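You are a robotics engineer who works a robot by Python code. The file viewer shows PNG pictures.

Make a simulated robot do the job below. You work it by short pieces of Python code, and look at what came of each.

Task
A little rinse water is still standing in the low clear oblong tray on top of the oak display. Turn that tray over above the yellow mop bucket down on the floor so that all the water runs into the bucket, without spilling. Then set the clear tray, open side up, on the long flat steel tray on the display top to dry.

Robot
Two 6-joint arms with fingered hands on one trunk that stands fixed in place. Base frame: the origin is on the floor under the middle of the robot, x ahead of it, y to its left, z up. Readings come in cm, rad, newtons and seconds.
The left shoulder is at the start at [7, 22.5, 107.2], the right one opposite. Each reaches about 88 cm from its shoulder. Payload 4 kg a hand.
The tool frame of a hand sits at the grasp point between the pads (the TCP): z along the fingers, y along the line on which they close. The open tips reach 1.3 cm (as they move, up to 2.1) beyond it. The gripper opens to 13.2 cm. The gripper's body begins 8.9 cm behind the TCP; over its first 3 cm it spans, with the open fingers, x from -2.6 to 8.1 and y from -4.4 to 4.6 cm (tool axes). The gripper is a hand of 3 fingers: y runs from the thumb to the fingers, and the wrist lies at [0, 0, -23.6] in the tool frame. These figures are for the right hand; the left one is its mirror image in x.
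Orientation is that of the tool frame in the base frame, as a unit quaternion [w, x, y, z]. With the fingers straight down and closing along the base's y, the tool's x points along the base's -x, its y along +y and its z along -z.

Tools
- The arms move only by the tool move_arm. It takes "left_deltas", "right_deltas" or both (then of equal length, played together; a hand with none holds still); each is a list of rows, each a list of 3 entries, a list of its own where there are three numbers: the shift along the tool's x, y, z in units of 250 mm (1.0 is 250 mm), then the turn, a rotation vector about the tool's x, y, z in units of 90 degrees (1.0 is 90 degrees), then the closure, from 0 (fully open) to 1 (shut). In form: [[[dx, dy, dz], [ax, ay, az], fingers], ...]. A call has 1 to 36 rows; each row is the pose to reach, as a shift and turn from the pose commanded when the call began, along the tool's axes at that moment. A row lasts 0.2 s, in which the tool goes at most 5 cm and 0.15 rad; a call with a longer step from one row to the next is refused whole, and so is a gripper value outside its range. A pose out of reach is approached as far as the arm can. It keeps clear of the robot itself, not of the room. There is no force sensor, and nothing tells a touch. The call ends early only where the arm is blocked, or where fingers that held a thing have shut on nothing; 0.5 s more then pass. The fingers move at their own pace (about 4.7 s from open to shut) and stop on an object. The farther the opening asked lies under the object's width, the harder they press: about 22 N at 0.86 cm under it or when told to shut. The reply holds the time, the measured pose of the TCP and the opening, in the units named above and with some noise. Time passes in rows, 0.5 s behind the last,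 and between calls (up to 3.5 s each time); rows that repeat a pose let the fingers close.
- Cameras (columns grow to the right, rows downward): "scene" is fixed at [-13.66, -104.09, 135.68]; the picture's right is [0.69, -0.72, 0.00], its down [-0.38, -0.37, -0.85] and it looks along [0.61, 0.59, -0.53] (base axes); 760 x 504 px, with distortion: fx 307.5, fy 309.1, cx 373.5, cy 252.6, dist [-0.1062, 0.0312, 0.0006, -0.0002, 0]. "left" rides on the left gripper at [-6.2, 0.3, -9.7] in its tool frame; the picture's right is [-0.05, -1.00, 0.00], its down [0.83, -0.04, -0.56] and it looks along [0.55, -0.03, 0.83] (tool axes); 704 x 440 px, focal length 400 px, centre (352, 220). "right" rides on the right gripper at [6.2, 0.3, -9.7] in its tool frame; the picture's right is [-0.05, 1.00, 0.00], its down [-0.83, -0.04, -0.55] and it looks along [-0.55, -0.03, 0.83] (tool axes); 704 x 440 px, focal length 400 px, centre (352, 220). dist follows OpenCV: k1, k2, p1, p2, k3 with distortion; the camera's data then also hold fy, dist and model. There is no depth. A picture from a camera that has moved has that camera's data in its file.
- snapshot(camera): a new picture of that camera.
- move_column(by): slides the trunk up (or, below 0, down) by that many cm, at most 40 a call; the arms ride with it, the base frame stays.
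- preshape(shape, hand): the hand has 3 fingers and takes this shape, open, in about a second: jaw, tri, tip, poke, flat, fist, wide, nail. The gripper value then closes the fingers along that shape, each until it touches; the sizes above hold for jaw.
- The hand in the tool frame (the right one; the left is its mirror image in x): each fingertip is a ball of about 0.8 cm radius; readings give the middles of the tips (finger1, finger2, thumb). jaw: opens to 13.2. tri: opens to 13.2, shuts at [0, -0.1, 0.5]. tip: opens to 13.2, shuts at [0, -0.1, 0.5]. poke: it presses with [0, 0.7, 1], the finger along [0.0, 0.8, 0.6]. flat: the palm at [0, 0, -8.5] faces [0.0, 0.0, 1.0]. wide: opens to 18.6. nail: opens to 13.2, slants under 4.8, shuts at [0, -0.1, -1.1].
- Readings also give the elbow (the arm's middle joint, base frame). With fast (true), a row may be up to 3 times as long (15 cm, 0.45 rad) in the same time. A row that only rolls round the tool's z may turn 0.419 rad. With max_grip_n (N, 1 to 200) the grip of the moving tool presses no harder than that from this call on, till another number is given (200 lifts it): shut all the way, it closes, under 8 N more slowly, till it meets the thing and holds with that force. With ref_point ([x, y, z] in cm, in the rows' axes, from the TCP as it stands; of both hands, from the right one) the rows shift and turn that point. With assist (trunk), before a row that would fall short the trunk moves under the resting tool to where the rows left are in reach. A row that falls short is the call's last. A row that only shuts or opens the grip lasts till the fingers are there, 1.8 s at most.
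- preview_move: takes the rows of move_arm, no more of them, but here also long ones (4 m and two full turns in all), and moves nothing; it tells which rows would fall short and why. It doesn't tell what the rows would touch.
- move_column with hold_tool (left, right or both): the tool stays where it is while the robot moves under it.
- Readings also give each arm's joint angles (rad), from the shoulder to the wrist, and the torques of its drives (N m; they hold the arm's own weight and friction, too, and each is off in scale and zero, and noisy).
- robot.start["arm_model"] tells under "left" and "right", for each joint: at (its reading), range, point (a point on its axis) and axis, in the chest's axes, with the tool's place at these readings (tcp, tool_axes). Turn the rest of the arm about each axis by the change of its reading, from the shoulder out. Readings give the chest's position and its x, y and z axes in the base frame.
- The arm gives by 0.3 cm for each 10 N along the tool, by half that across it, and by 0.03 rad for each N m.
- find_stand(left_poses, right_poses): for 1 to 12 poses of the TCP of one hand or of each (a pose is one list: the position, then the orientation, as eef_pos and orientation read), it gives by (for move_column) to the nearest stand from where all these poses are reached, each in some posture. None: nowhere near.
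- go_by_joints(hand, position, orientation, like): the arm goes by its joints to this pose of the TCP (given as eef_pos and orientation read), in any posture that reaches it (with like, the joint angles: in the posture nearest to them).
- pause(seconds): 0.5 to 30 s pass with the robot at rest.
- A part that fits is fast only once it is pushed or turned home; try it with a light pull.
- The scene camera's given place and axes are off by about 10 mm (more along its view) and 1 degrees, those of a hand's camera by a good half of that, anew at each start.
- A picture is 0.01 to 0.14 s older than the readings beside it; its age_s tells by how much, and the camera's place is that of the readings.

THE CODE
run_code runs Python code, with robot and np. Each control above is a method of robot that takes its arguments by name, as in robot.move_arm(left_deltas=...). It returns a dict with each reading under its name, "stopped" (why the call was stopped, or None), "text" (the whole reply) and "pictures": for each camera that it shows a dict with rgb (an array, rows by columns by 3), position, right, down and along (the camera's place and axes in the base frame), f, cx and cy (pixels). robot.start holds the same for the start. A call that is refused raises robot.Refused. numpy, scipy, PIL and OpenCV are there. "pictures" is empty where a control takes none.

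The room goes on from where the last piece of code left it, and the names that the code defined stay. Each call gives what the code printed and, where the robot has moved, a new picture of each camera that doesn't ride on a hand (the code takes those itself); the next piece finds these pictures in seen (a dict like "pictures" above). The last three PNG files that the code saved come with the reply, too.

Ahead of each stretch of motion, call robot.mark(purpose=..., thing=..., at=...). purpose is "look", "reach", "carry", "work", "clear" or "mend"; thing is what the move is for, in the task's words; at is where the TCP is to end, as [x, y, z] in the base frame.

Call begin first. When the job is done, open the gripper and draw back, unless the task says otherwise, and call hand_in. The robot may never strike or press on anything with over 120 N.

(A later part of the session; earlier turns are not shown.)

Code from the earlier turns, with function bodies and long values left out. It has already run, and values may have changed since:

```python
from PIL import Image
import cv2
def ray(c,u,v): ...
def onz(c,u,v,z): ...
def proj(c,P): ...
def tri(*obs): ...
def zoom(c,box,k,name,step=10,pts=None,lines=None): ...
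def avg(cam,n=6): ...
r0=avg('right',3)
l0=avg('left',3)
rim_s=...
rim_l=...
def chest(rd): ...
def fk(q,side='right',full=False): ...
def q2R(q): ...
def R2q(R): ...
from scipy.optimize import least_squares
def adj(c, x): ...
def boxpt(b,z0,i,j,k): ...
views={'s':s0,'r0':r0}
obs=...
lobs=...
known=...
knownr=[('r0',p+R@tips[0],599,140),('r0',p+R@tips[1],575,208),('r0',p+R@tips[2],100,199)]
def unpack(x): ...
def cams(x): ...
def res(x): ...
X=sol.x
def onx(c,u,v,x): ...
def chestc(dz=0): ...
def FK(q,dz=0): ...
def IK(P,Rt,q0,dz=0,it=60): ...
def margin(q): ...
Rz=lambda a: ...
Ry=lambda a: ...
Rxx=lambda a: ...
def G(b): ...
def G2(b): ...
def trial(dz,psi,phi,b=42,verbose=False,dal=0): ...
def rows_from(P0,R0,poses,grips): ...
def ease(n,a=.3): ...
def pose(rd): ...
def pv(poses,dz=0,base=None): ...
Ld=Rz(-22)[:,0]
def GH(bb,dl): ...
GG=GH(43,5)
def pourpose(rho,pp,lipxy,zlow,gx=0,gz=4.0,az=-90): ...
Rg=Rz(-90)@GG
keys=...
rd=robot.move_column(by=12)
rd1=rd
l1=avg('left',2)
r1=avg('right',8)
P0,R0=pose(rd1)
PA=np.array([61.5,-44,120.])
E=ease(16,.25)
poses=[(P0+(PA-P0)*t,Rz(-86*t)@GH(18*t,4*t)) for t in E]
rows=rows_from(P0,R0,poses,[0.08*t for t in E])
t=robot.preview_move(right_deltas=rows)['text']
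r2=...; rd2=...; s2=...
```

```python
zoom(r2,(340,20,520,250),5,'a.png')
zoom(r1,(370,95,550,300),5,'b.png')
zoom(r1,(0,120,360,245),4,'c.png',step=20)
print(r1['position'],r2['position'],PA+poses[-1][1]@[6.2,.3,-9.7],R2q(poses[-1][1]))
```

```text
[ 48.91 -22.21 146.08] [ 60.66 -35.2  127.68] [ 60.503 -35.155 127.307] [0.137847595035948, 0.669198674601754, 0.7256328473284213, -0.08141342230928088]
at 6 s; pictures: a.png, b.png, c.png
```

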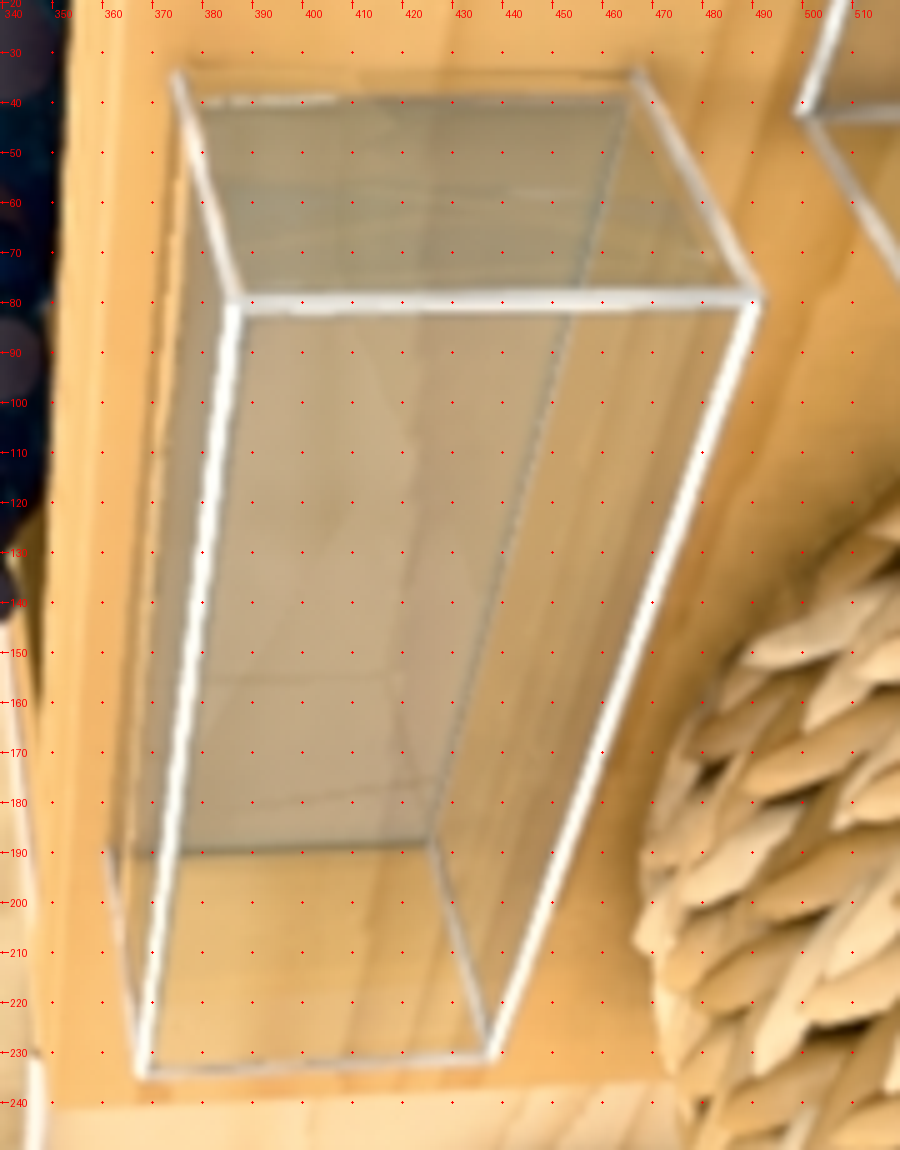

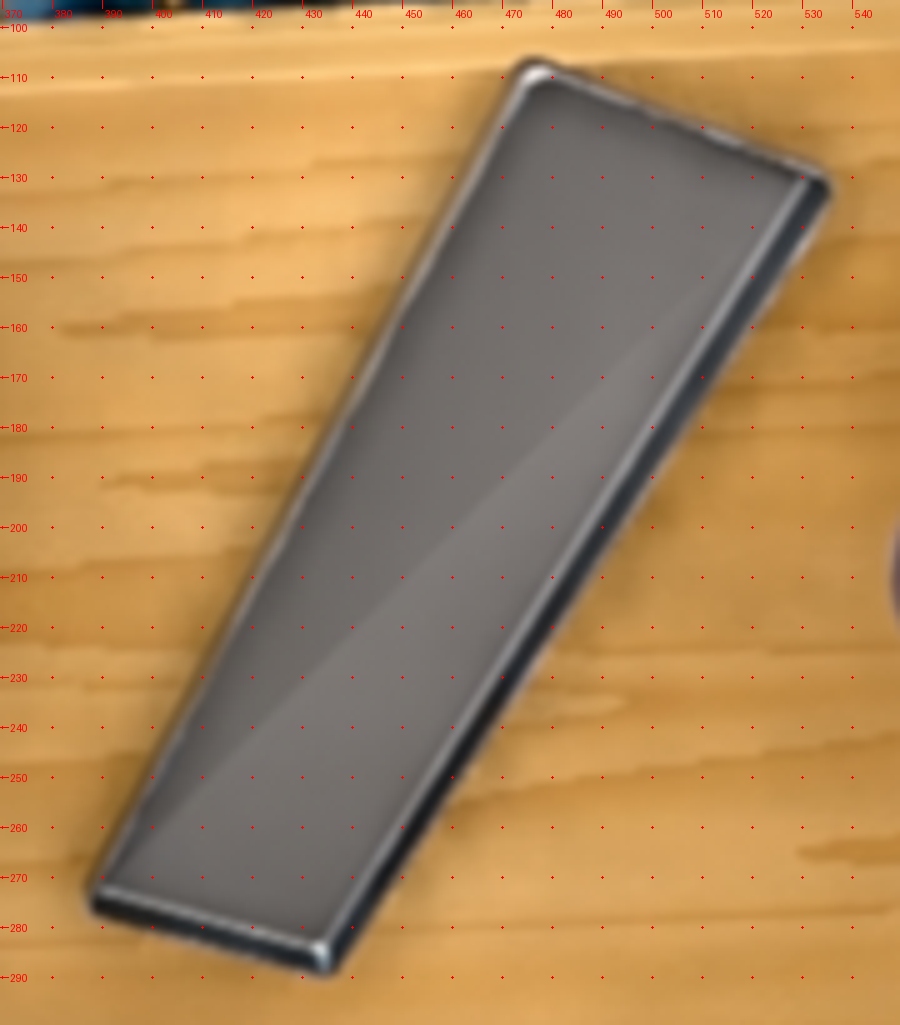

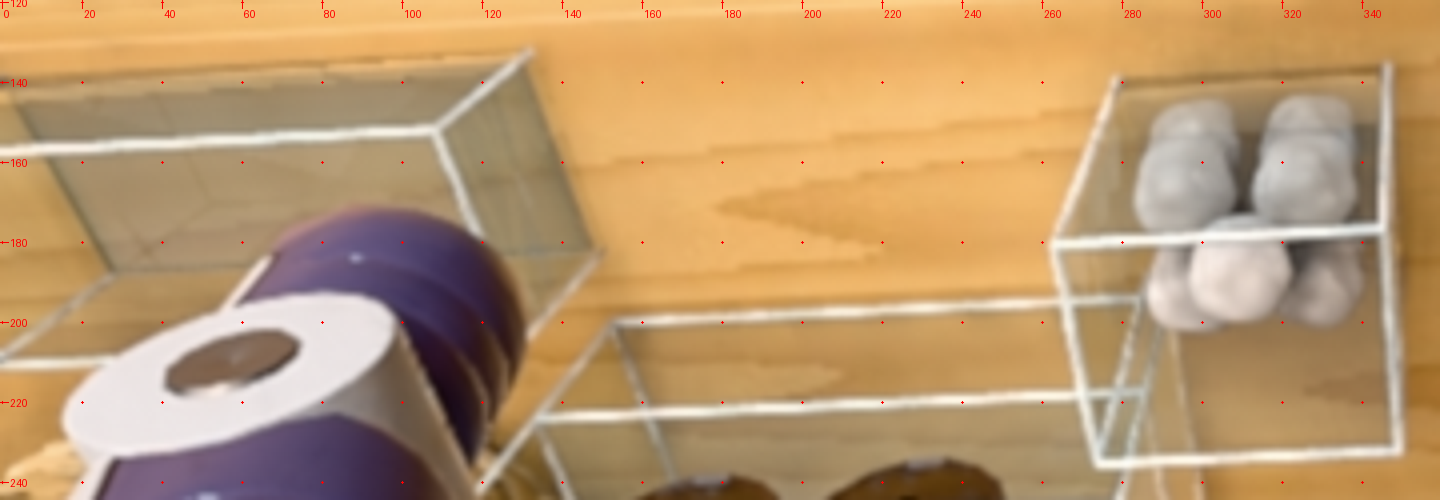

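```python
views.update(r1=r1,r2=r2)
obs+= [('r2','tray',(-1,1,0),374.7,34),('r2','tray',(1,1,0),466.7,33.5),('r2','tray',(-1,1,1),386.5,80.3),('r2','tray',(1,1,1),490.3,79.2),
('r2','tray',(-1,-1,1),367.8,234.3),('r2','tray',(1,-1,1),437.8,230.8),('r2','tray',(-1,-1,0),361.3,187.5),('r2','tray',(1,-1,0),425,185),
('r2','stand',(-1,-1,0),499.5,41.5),
('r1','tray',(-1,1,0),132.3,132.3),('r1','tray',(-1,1,1),108.3,152),('r1','tray',(1,1,0),149.5,182.7),('r1','tray',(1,-1,0),28.5,187.5),
('r1','stand',(-1,-1,0),153.3,199.7),('r1','stand',(-1,1,0),290,193.7),('r1','stand',(-1,1,1),260,326.5),
('r1','cube',(-1,-1,1),263.5,180.3),('r1','cube',(-1,1,1),345.3,177),('r1','cube',(1,1,1),349,232.3),('r1','cube',(1,-1,1),274,235.3),('r1','cube',(-1,-1,0),278.5,138.3),('r1','cube',(-1,1,0),346.5,135.3)]
obs=[o for o in obs if not(o[0]=='r0' and o[1] in('steel','stand'))]
A_,B_,C_,D_=(-1,-1,1),(-1,1,1),(1,1,1),(1,-1,1)
def edgepts(c,a,b,n=7,w=5):
    # outer edge of the grey steel against the wood
    im=c['rgb'].astype(float);a=np.array(a,float);b=np.array(b,float);d=(b-a)/np.linalg.norm(b-a);nn=np.array([-d[1],d[0]])
    from scipy.ndimage import map_coordinates
    out=[]
    for t in np.linspace(.12,.88,n):
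        p_=a+(b-a)*t;ss=np.arange(-w,w+.01,.25)
        pr=np.mean([map_coordinates(im[...,0]-im[...,2],[(p_[1]+k*d[1]+ss*nn[1]),(p_[0]+k*d[0]+ss*nn[0])],order=1) for k in(-2,-1,0,1,2)],0)
        g=np.abs(np.gradient(pr))**3;out.append(p_+nn*(g@ss)/g.sum())
    return out
lobs=lobs[:3]
for v,cs in (('r1',{A_:(473.5,105),B_:(538,130),C_:(436,290.5),D_:(384.5,277)}),('r0',{A_:(507,144.5),B_:(587,176),C_:(453,355),D_:(392.5,341)})):
    for a,b_ in ((A_,B_),(B_,C_),(C_,D_),(D_,A_)):
        pts_=edgepts(views[v],cs[a],cs[b_],4)
        if v=='r0' and a==B_: pts_=pts_[1:]
        for u,w in pts_: lobs.append((v,'steel',a,b_,u,w))
sol=least_squares(res,X);X=sol.x
sd=np.sqrt(np.diag(np.linalg.inv(sol.jac.T@sol.jac)))
print(sol.cost,X[:6],X[6:12],X[12],sd[12]);print(unpack(X));print(unpack(sd));print(sol.fun.round(1))
zoom(r1,(370,95,550,300),5,'b.png',pts=[o[4:] for o in lobs if o[0]=='r1'])
C=cams(X);S=C['s']
P2,R2=pose(rd2);P1,R1=pose(rd1)
zoom(s2,(375,100,445,150),14,'a.png',pts=proj(S,P2+np.array(rd2['right_fingertips'])@R2.T))
zoom(r2,(0,90,704,260),2,'c.png',step=50,pts=proj(C['r2'],P2+np.array(rd2['right_fingertips'])@R2.T))
```

```text
30.595685137607912 [-0.477  0.327 -3.229  0.012 -0.012  0.006] [ 0.322  0.514 -0.222  0.004  0.005  0.001] 99.92735470564052 0.20282424660803783
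{'cube': array([ 70.79 , -27.481,  -0.001,   6.792,   8.289,  10.935]), 'tray': array([ 69.156, -57.466,  -0.002,   6.828,  16.253,   5.852]), 'steel': array([78.488, -9.571, -0.394, 27.58 ,  8.663,  1.15 ]), 'stand': array([ 81.221, -40.395,   0.009,  12.   ,  18.852,  23.123])}
{'cube': array([0.139, 0.085, 0.007, 0.096, 0.077, 0.11 ]), 'tray': array([0.089, 0.193, 0.005, 0.074, 0.132, 0.076]), 'steel': array([0.237, 0.135, 0.006, 0.201, 0.1  , 0.158]), 'stand': array([0.52 , 0.147, 0.008, 1.   , 0.141, 0.159])}
[-0.  -0.2 -0.4  0.8  0.1 -0.1  0.3 -0.6 -0.1 -1.8  0.3 -0.1  0.2  0.2  0.2  0.3  0.2  0.1  0.2  0.5  0.5  0.1  0.1  0.8  0.7  1.3 -0.4 -0.5 -0.8 -0.2 -0.2
  1.2  0.2 -0.4  0.4 -0.2  0.3 -0.3  0.7 -0.5 -1.   1.4 -0.2  1.1 -0.5 -0.9  0.1 -0.4 -0.1  0.1 -0.   0.7  0.3  1.9  0.7 -1.6  0.1  0.2 -0.4  0.6 -0.  -0.7
  0.1 -0.8 -0.2 -0.6 -0.1 -0.4 -0.2  1.   0.2  1.2 -0.2 -0.4 -0.1  0.3 -0.4  0.2  0.7 -0.3  0.4  0.3 -0.2  0.6  1.6 -0.6 -0.7  0.1 -0.8 -0.5 -0.1 -0.9 -0.2
 -0.5 -0.7 -0.4  0.2 -0.  -0.4 -0.2  0.9  0.9 -1.3  0.3  0.8  0.7  0.7 -0.2 -0.1 -0.4  0.1 -0.1 -0.3 -0.3 -0.1  0.5  0.1 -0.1  0.4 -1.7 -0.8 -0.2  0.   0.
  0.2  0.4  0.4  0.2  0.2 -0.1  0.6  0.2 -0.3 -0.9 -0.2  0.2 -0.3 -0.5 -1.  -0.4  0.6  0.1  0.5  0.   0.  -0.4 -0.3 -0.1  0.5  0.1  1.1 -0.2 -0.5  0.3 -2.2
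  0.7 -0.7  0.4  0.6  1.  -0.4  0.4  0.5  0.1  0. ]
at 6 s; pictures: b.png, a.png, c.png
```

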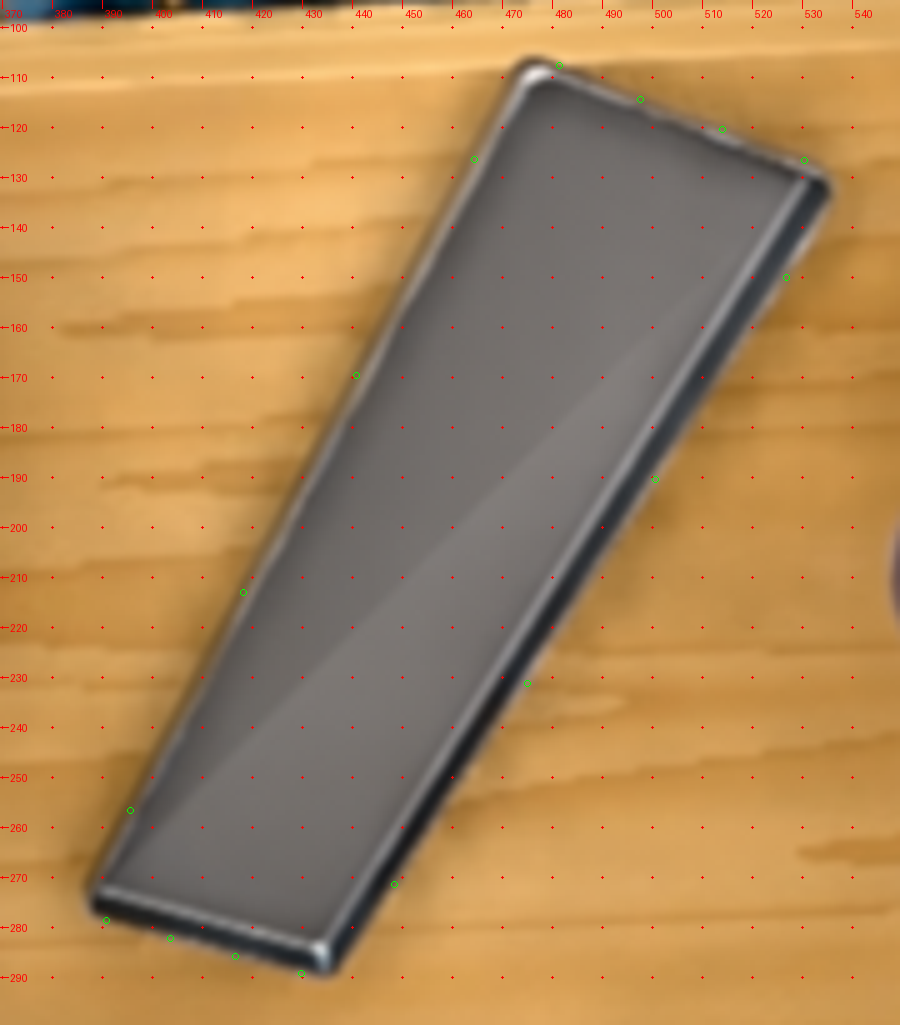

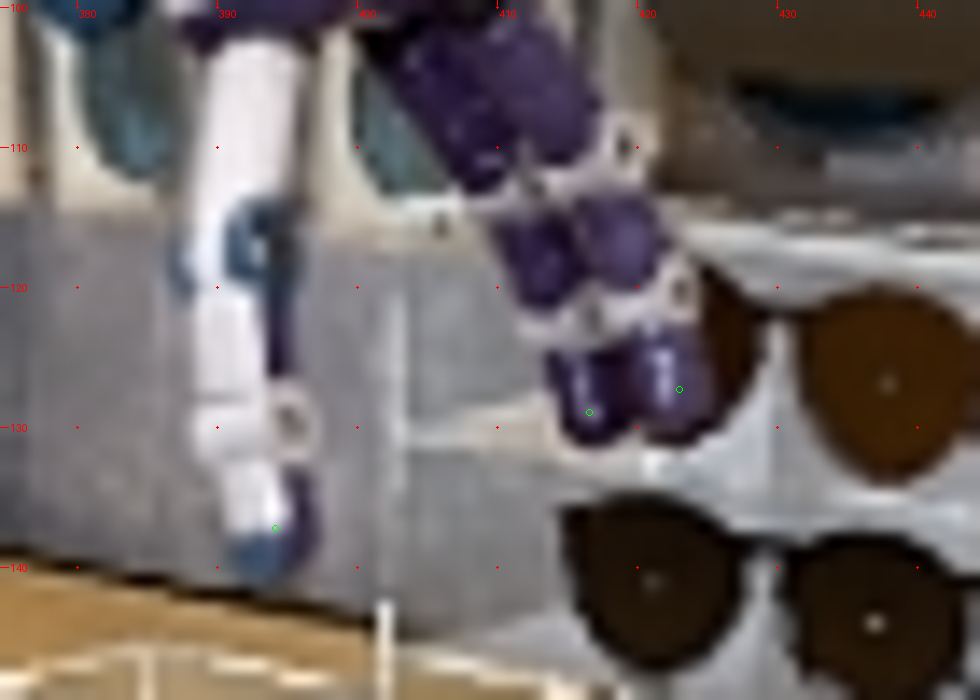

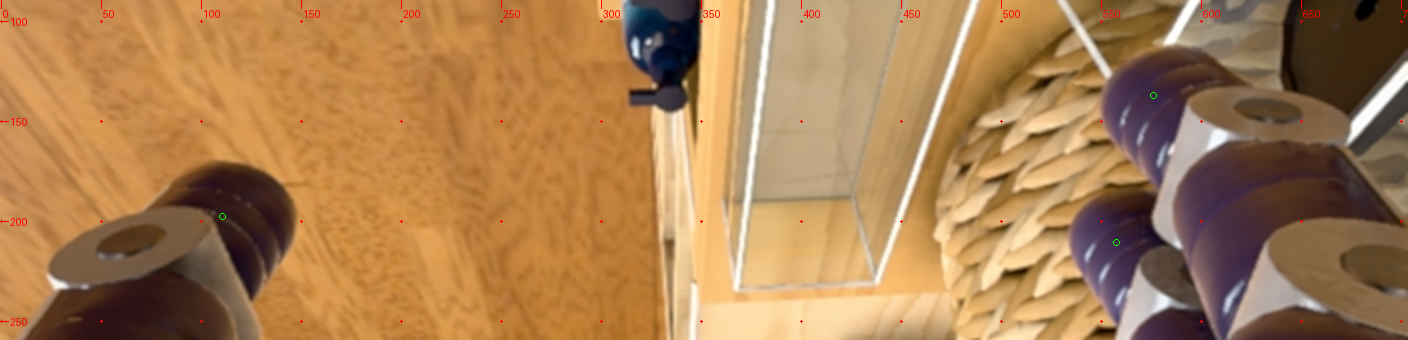

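```python
Z0=X[12]
print('basket base r2',np.round([onz(C['r2'],u,v,Z0+1) for u,v in [(468,207),(470,175),(487,151),(520,118),(545,98)]],1))
print('basket bottom s',np.round([onz(S,u,v,Z0+.5) for u,v in [(482,196),(490,197.5),(500,199.5),(512,200),(522,198),(530,190)]],1))
def ony(c,u,v,y):
    o,d=ray(c,u,v); return o+d*(y-o[1])/d[1]
print('basket side',np.round([ony(C['r2'],u,v,-68) for u,v in [(480,255),(497,320),(515,385),(520,430)]],1))
print('far clip',tri((C['r2'],215.5,33),(S,442.5,442.5)))
print('near clip',tri((l1,660,118),(S,385,443)), 'x clip',tri((l1,696,21),(S,426.5,392.3)))
print('shelf corner',tri((C['r2'],299,99),(C['r1'],55,45),(C['r0'],2,61)))
print('nozzle',tri((C['r2'],315,138),(C['r1'],28,85)))
print('tag',tri((C['r1'],662,51/2*0+85),(C['r0'],704,120)))
print('edge',np.round([onz(S,u,v,Z0) for u,v in [(496,219),(350,173),(554,177),(200,131),(275,153)]],1), np.round([onz(C['r0'],u,v,Z0) for u,v in [(380,154.5),(560,145),(50,170)]],1))
print('foot',onz(S,450.5,414.5,0))
for z in (26,28,30):
    a=np.array([onz(S,u,v,z)[:2] for u,v in rim_s],np.float32); b_=np.array([onz(l0,u,v,z)[:2] for u,v in rim_l],np.float32)
    w=np.array([onz(S,u,v,z+1)[:2] for u,v in [(382,420),(386,405),(397,394.5),(410,391.5),(422,394),(438,408),(443,425),(430,447),(415,450),(402,448),(386,434)]],np.float32)
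    print(z,np.round(cv2.fitEllipse(a)[0],1),a.min(0),a.max(0),'|',b_.min(0),b_.max(0),np.round(cv2.fitEllipse(w)[:2],1).tolist())
GG=GH(41,5);Rg=Rz(-90)@GG
PG=np.array([69.15,-57.3,Z0+4.2])
print(pv([(PG+[0,0,7],Rg),(PG,Rg)],0,(P2,R2)),pv([(PG+[.7,0,7],Rg),(PG+[.7,0,0],Rg)],0,(P2,R2)))
Ld=Rz(-22.6)[:,0]
for dz in (0,6,11):
    print(dz,[pv([(Pp+[0,-10,4],Rz(-22.6)@GG),(Pp+[0,0,4],Rz(-22.6)@GG),(Pp,Rz(-22.6)@GG)],dz,(P2,R2)) for Pp in [np.array([78.5,-9.6,104.3])+s_*Ld for s_ in (0,1,2,3)]])
```

```text
basket base r2 [[ 77.6 -68.1 100.9]
 [ 76.4 -63.1 100.9]
 [ 77.2 -60.  100.9]
 [ 79.  -56.3 100.9]
 [ 80.5 -54.3 100.9]]
basket bottom s [[ 76.6 -64.7 100.4]
 [ 77.2 -67.3 100.4]
 [ 77.9 -70.5 100.4]
 [ 80.3 -73.5 100.4]
 [ 84.5 -75.2 100.4]
 [ 94.3 -74.3 100.4]]
basket side [[ 77.1 -68.  107.3]
 [ 76.5 -68.  114.2]
 [ 76.2 -68.  119.8]
 [ 75.5 -68.  123. ]]
far clip (array([ 37.96, -84.88,  27.05]), [np.float64(0.08), np.float64(0.08)])
near clip (array([ 23.95, -71.41,  29.28]), [np.float64(0.8), np.float64(0.8)]) x clip (array([ 50.2 , -69.28,  27.94]), [np.float64(0.58), np.float64(0.58)])
shelf corner (array([ 59.03, -72.  ,  74.44]), [np.float64(0.08), np.float64(0.17), np.float64(0.16)])
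nozzle (array([ 61.22, -65.1 ,  92.35]), [np.float64(0.08), np.float64(0.08)])
tag (array([69.87, 27.36, 80.28]), [np.float64(0.94), np.float64(0.94)])
edge [[ 64.  -75.6  99.9]
 [ 64.6 -12.9  99.9]
 [118.9 -75.4  99.9]
 [ 63.7 162.3  99.9]
 [ 62.7  43.7  99.9]] [[ 64.7 -19.9  99.9]
 [ 64.6  -3.2  99.9]
 [ 64.7 -51.6  99.9]]
foot [ 64.569 -74.993   0.   ]
26 [ 36.2 -65.6] [ 22.751 -84.001] [ 49.39  -47.149] | [ 23.187 -72.412] [ 50.22  -48.931] [[37.5, -71.6], [22.4, 23.0]]
28 [ 35.3 -66.4] [ 22.052 -84.392] [ 48.211 -48.204] | [ 23.891 -70.645] [ 50.423 -47.599] [[36.6, -72.2], [22.0, 22.6]]
30 [ 34.3 -67.1] [ 21.353 -84.784] [ 47.033 -49.259] | [ 24.596 -68.877] [ 50.627 -46.266] [[35.6, -72.8], [21.6, 22.2]]
ok ok
0 ['2:body3.0', '2:body1.4', 'ok', 'ok']
6 ['2:body2.0', '2:body0.5', 'ok', 'ok']
11 ['2:body0.7', 'ok', 'ok', 'ok']
at 6 s; pictures: scene
```

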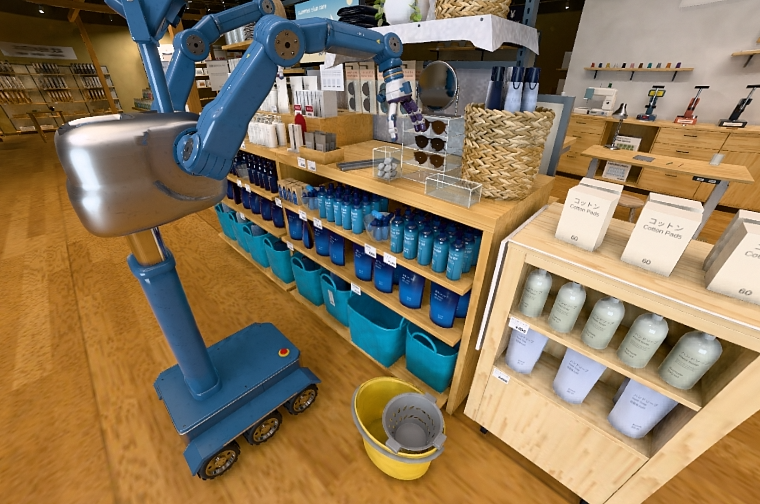

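```python
def bez(cp_,t):
    cp_=[np.array(c,float) for c in cp_]
    while len(cp_)>1: cp_=[a*(1-t)+b*t for a,b in zip(cp_[:-1],cp_[1:])]
    return cp_[0]
def campose(c):
    # TCP pose from an averaged right-camera pose
    M=np.stack([c['right'],c['down'],c['along']],1);Rm=M@MC.T;U,_,Vt=np.linalg.svd(Rm);Rm=U@Vt
    return np.array(c['position'])-Rm@[6.2,.3,-9.7],Rm
MC=R2.T@np.stack([r2['right'],r2['down'],r2['along']],1)
print(MC,campose(r2)[0],campose(r1)[0],campose(r0)[0])
Ppre=np.array([69.1,-57.3,109.0])
E=ease(12,.3)
poses=[(bez([P2,[62,-53,117],[69.1,-57.3,114],Ppre],t),Rz(-86-4*t)@GH(18+23*t,4+t)) for t in E]
rows=rows_from(P2,R2,poses,[0.08+0.22*min(1,1.6*t) for t in E])
t=robot.preview_move(right_deltas=rows)['text'];print(t)
if 'every row' in t:
    rd3=robot.move_arm(right_deltas=rows);print(rd3['text'])
    r3=avg('right',6);s3=avg('scene',3)
    Image.fromarray(r3['rgb']).resize((1408,880),Image.LANCZOS).save('r.png')
    zoom(s3,(370,70,520,220),7,'a.png')
```

```text
[[-0.051 -0.831 -0.553]
 [ 0.999 -0.043 -0.027]
 [-0.001 -0.554  0.832]] [ 61.639 -44.055 120.382] [ 55.094 -22.529 136.371] [ 54.912 -22.563 124.509]
rows 12 max step 2.88 0.048
every row is in reach
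right fingertips at the last pose, as now bent (base frame): [[76.0, -56.2, 108.3], [76.0, -58.1, 109.8], [62.1, -57.9, 108.2]]
clock: 9.0
left_eef_pos: [55.13, 22.52, 136.22]
left_orientation: [-0.002, 0.0, 1.0, 0.0]
left_finger_gap: 13.17
left_shape: jaw
left_fingertips: [[-1.2, 7.44, 0.55], [1.17, 7.38, 0.53], [0.06, -7.63, 0.41]]
left_joint angles: [2.71, 0.0, 0.0, 0.791, 0.0, -1.904, 1.571]
left_joint torques: [10.43, -0.04, -0.14, -3.03, 0.07, 0.04, 0.07]
left_elbow: [23.4, 22.38, 147.32]
right_eef_pos: [69.16, -57.19, 109.04]
right_orientation: [0.275, 0.65, 0.674, -0.219]
right_finger_gap: 9.26
right_shape: jaw
right_fingertips: [[1.16, 5.34, 0.52], [-1.2, 5.36, 0.49], [-0.02, -5.49, 0.41]]
right_joint angles: [2.133, 0.346, 0.0, 0.782, -0.923, -1.126, -0.019]
right_joint torques: [25.36, -5.6, -0.52, -7.81, -0.73, -0.12, 0.03]
right_elbow: [34.06, -33.54, 132.78]
right joints allow a turn about the tool's z of: [3.142, -2.793]
trunk travel left (down, up): [-72.5, 11.5]
chest position: [2.25, 0.13, 119.2]
chest axes: [[0.9998, 0.0, -0.019], [0.0, 1.0, 0.0], [0.019, 0.0, 0.9998]]
at 9 s; pictures: scene, r.png, a.png
```

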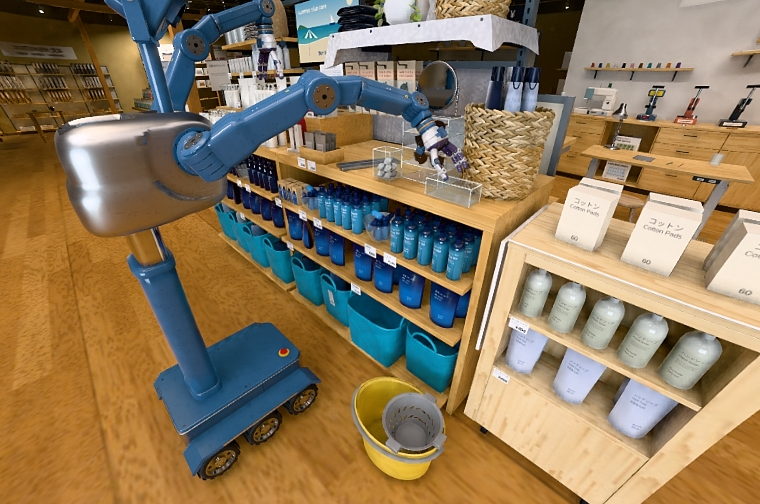

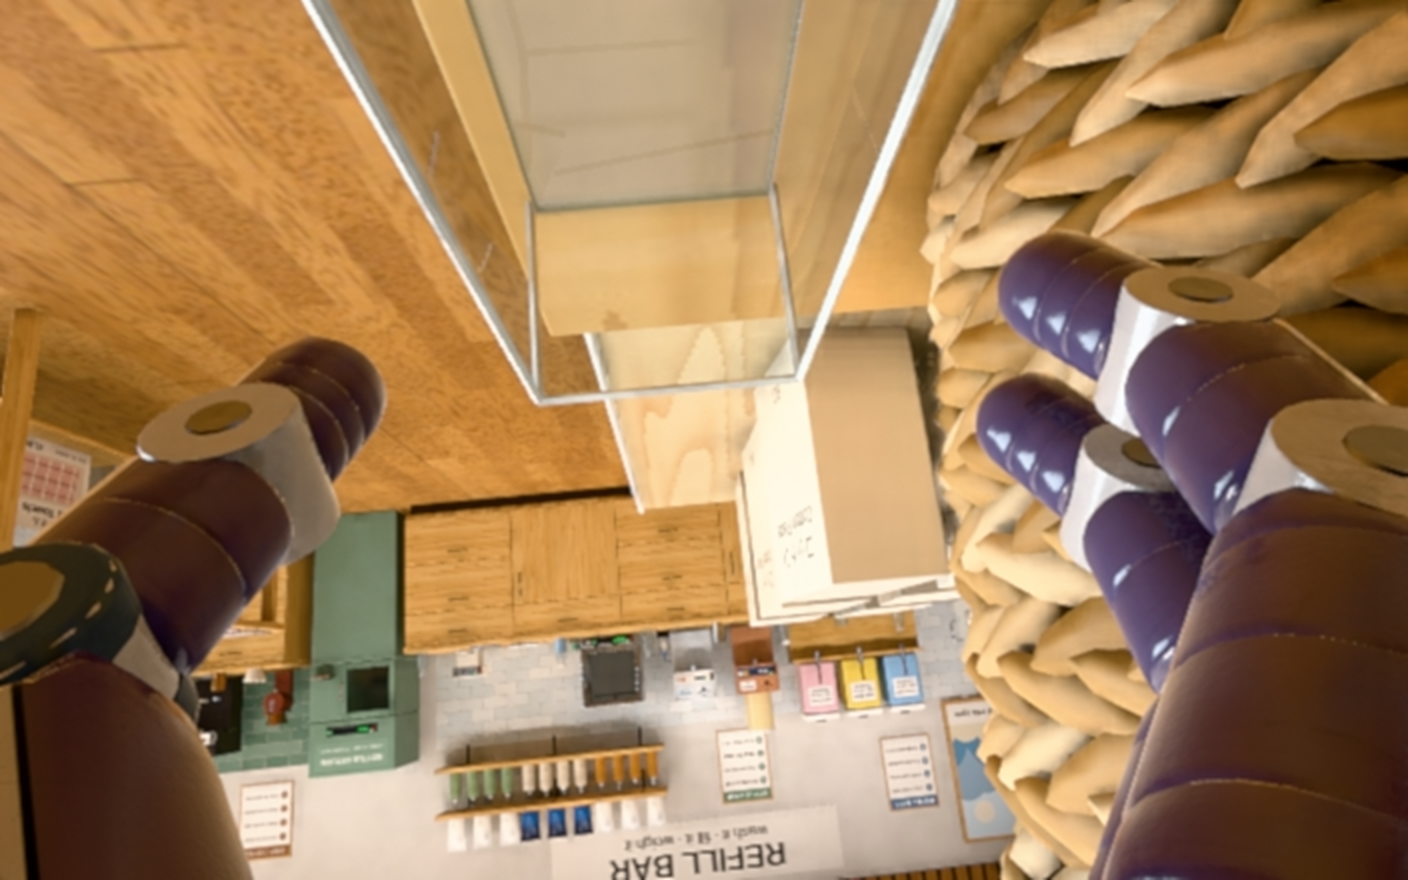

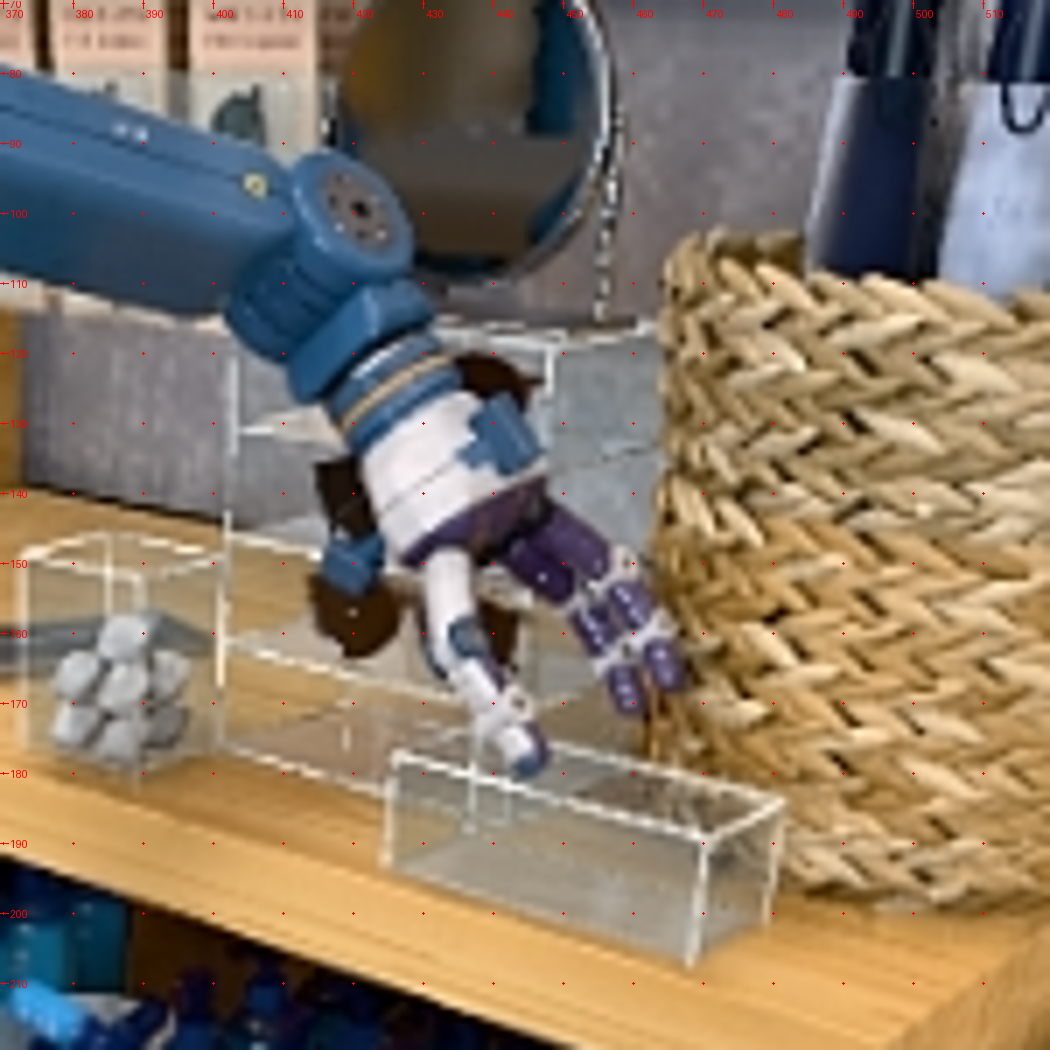

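```python
views.update(r3=r3)
C=cams(X);Bx=unpack(X)
print([proj(C['r3'],boxpt(Bx['tray'],Z0,*c))[0] for c in [(-1,-1,1),(1,-1,1),(-1,-1,0),(1,-1,0)]])
obs+=[('r3','tray',(-1,-1,1),268.3,200.3),('r3','tray',(1,-1,1),399.7,188.7),('r3','tray',(-1,-1,0),264.3,100.5),('r3','tray',(1,-1,0),386,92)]
lobs+=[('r3','tray',(-1,-1,1),(-1,1,1),156,2),('r3','tray',(1,-1,1),(1,1,1),473.3,2)]
P3,R3=campose(r3)
tp=np.array(rd3['right_fingertips'])
print(proj(C['r3'],P3+tp@R3.T)*2,proj(S,P3+tp@R3.T))
known+=[('s',P3+R3@tp[0],459.3,169.5),('s',P3+R3@tp[1],464.8,166.3),('s',P3+R3@tp[2],445.2,177)]
knownr+=[('r3',P3+R3@tp[0],529,144),('r3',P3+R3@tp[1],515,213),('r3',P3+R3@tp[2],160,197)]
sol=least_squares(res,X);X=sol.x
print(sol.cost,X[:6],X[6:12],X[12]);print(unpack(X));print(P3,P3+tp@R3.T)
```

```text
[array([266.759, 197.142]), array([398.283, 186.141]), array([262.484,  97.291]), array([384.87 ,  88.611])]
[[1046.657  288.47 ]
 [1020.781  428.516]
 [ 320.323  397.844]] [[459.636 168.833]
 [465.001 165.158]
 [445.522 176.405]]
36.03674037670703 [-0.496  0.286 -3.069  0.013 -0.011  0.004] [ 0.265  0.501 -0.312  0.001  0.006  0.002] 100.13201046574224
{'cube': array([ 70.778, -27.508,  -0.002,   6.793,   8.277,  10.872]), 'tray': array([ 69.129, -57.429,   0.002,   6.821,  16.293,   5.829]), 'steel': array([78.543, -9.594, -0.393, 27.612,  8.676,  1.088]), 'stand': array([ 81.178, -40.393,   0.007,  12.   ,  18.789,  23.067])}
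[ 69.229 -57.185 108.999] [[ 74.591 -56.345 108.174]
 [ 74.615 -58.106 109.745]
 [ 63.793 -57.781 108.368]]
at 9 s; pictures: none, as the robot has not moved
```

```python
PG=np.array([69.15,-57.3,104.1])
E=ease(6,.4)
poses=[(P3+(PG-P3)*t,R3) for t in E]+[(PG,R3)]
rows=rows_from(P3,R3,poses,[.3,.3,.3,.32,.35,.4,.62])
rd4=robot.move_arm(right_deltas=rows,max_grip_n=16);print(rd4['text'])
r4=avg('right',6);s4=avg('scene',3)
Image.fromarray(r4['rgb']).resize((1408,880),Image.LANCZOS).save('r.png')
zoom(s4,(370,70,520,220),7,'a.png')
```

```text
rows 7 max step 1.35 0
clock: 11.4
left_eef_pos: [55.14, 22.51, 136.21]
left_orientation: [-0.002, 0.0, 1.0, 0.0]
left_finger_gap: 13.17
left_shape: jaw
left_fingertips: [[-1.2, 7.44, 0.55], [1.17, 7.38, 0.53], [0.06, -7.63, 0.41]]
left_joint angles: [2.71, 0.0, 0.0, 0.792, 0.0, -1.904, 1.571]
left_joint torques: [10.69, -0.18, 0.02, -3.27, 0.08, 0.0, 0.05]
left_elbow: [23.4, 22.38, 147.32]
right_eef_pos: [69.15, -57.31, 104.17]
right_orientation: [0.272, 0.65, 0.674, -0.22]
right_finger_gap: 6.43
right_shape: jaw
right_fingertips: [[1.22, 3.9, 0.5], [-1.14, 3.94, 0.52], [0.04, -4.16, 0.42]]
right_joint angles: [2.068, 0.353, 0.0, 0.812, -0.944, -1.056, 0.047]
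right_joint torques: [26.42, -4.53, -0.28, -7.55, -0.73, 0.02, 0.08]
right_elbow: [34.85, -33.53, 131.21]
right joints allow a turn about the tool's z of: [2.967, -2.967]
trunk travel left (down, up): [-72.5, 11.5]
chest position: [2.26, 0.12, 119.2]
chest axes: [[0.9998, 0.0, -0.0192], [0.0, 1.0, 0.0001], [0.0192, -0.0001, 0.9998]]
at 11 s; pictures: scene, r.png, a.png
```

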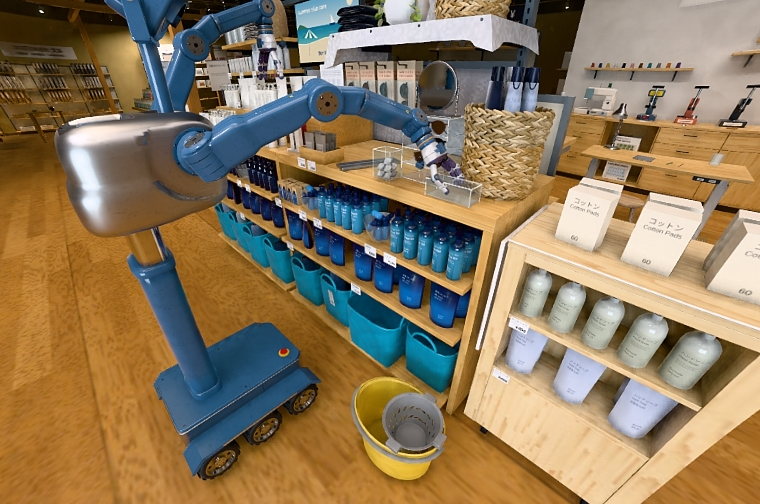

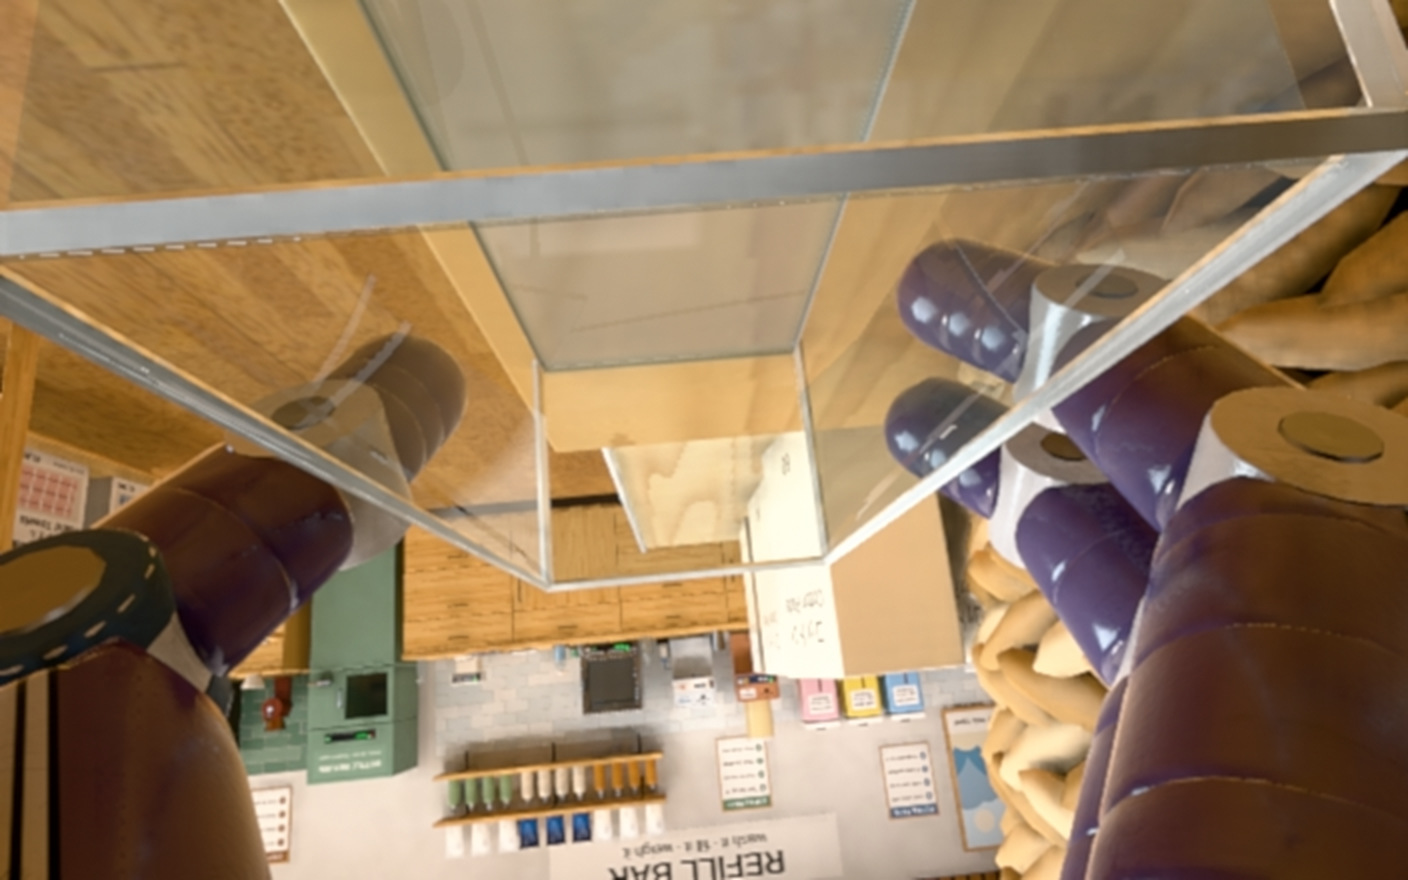

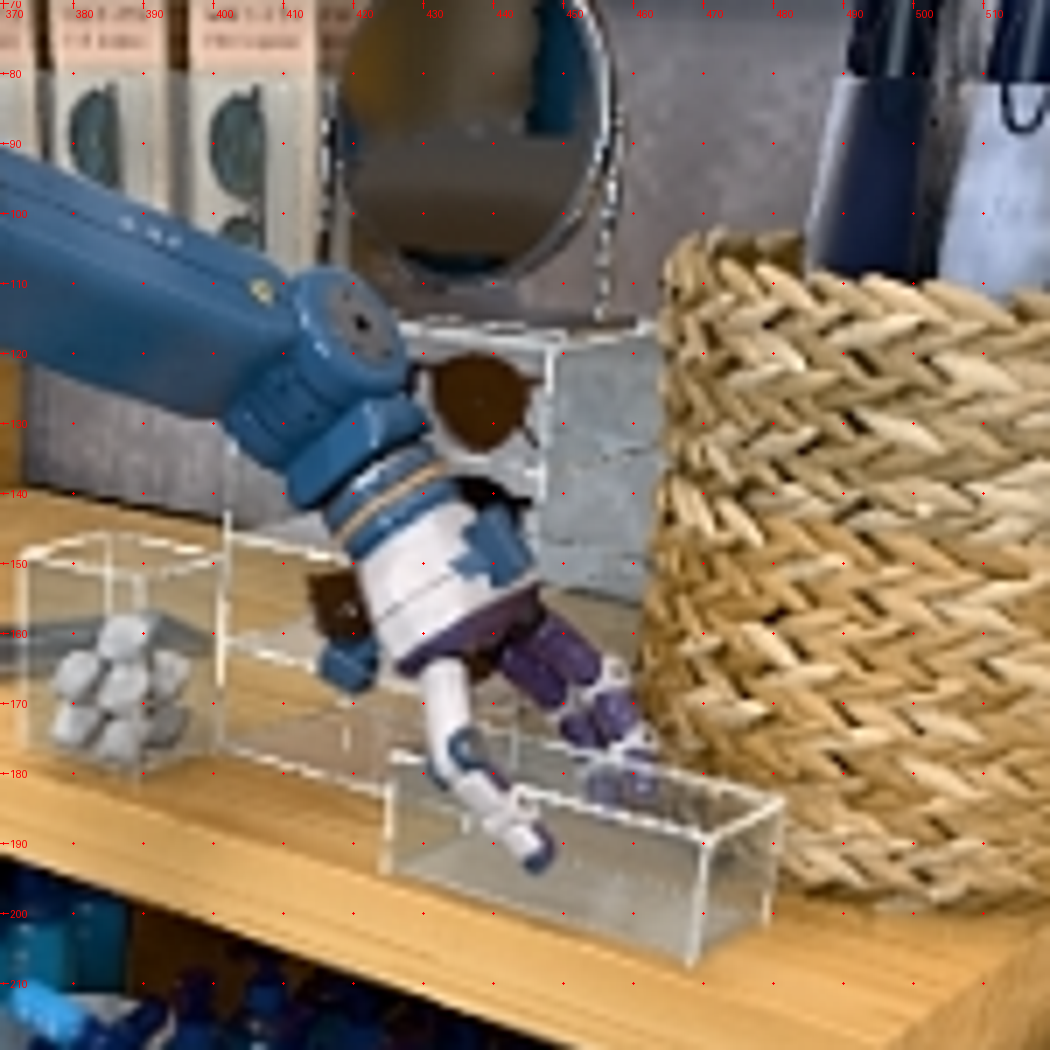

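```python
P4,R4=campose(r4)
robot.mark(purpose='carry',thing='low clear oblong tray, to the yellow mop bucket',at=[33,-48,38])
PL=np.array([68.2,-57.2,107.3])
poses=[(bez([P4,P4+[0,0,2],PL],t),R4) for t in ease(5,.45)]
rd5=robot.move_arm(right_deltas=rows_from(P4,R4,poses,[.62]*5));print(rd5['right_eef_pos'],rd5['right_orientation'],rd5['right_finger_gap'],rd5['right_fingertips'],rd5['stopped'])
r5=avg('right',6);s5=avg('scene',3)
Image.fromarray(r5['rgb']).resize((1408,880),Image.LANCZOS).save('r.png')
zoom(s5,(370,70,520,220),7,'a.png')
```

```text
rows 5 max step 1.16 0
[67.99, -57.19, 107.03] [0.276, 0.65, 0.674, -0.218] 6.45 [[1.22, 3.9, 0.5], [-1.14, 3.94, 0.52], [0.04, -4.16, 0.42]] None
at 13 s; pictures: scene, r.png, a.png
```

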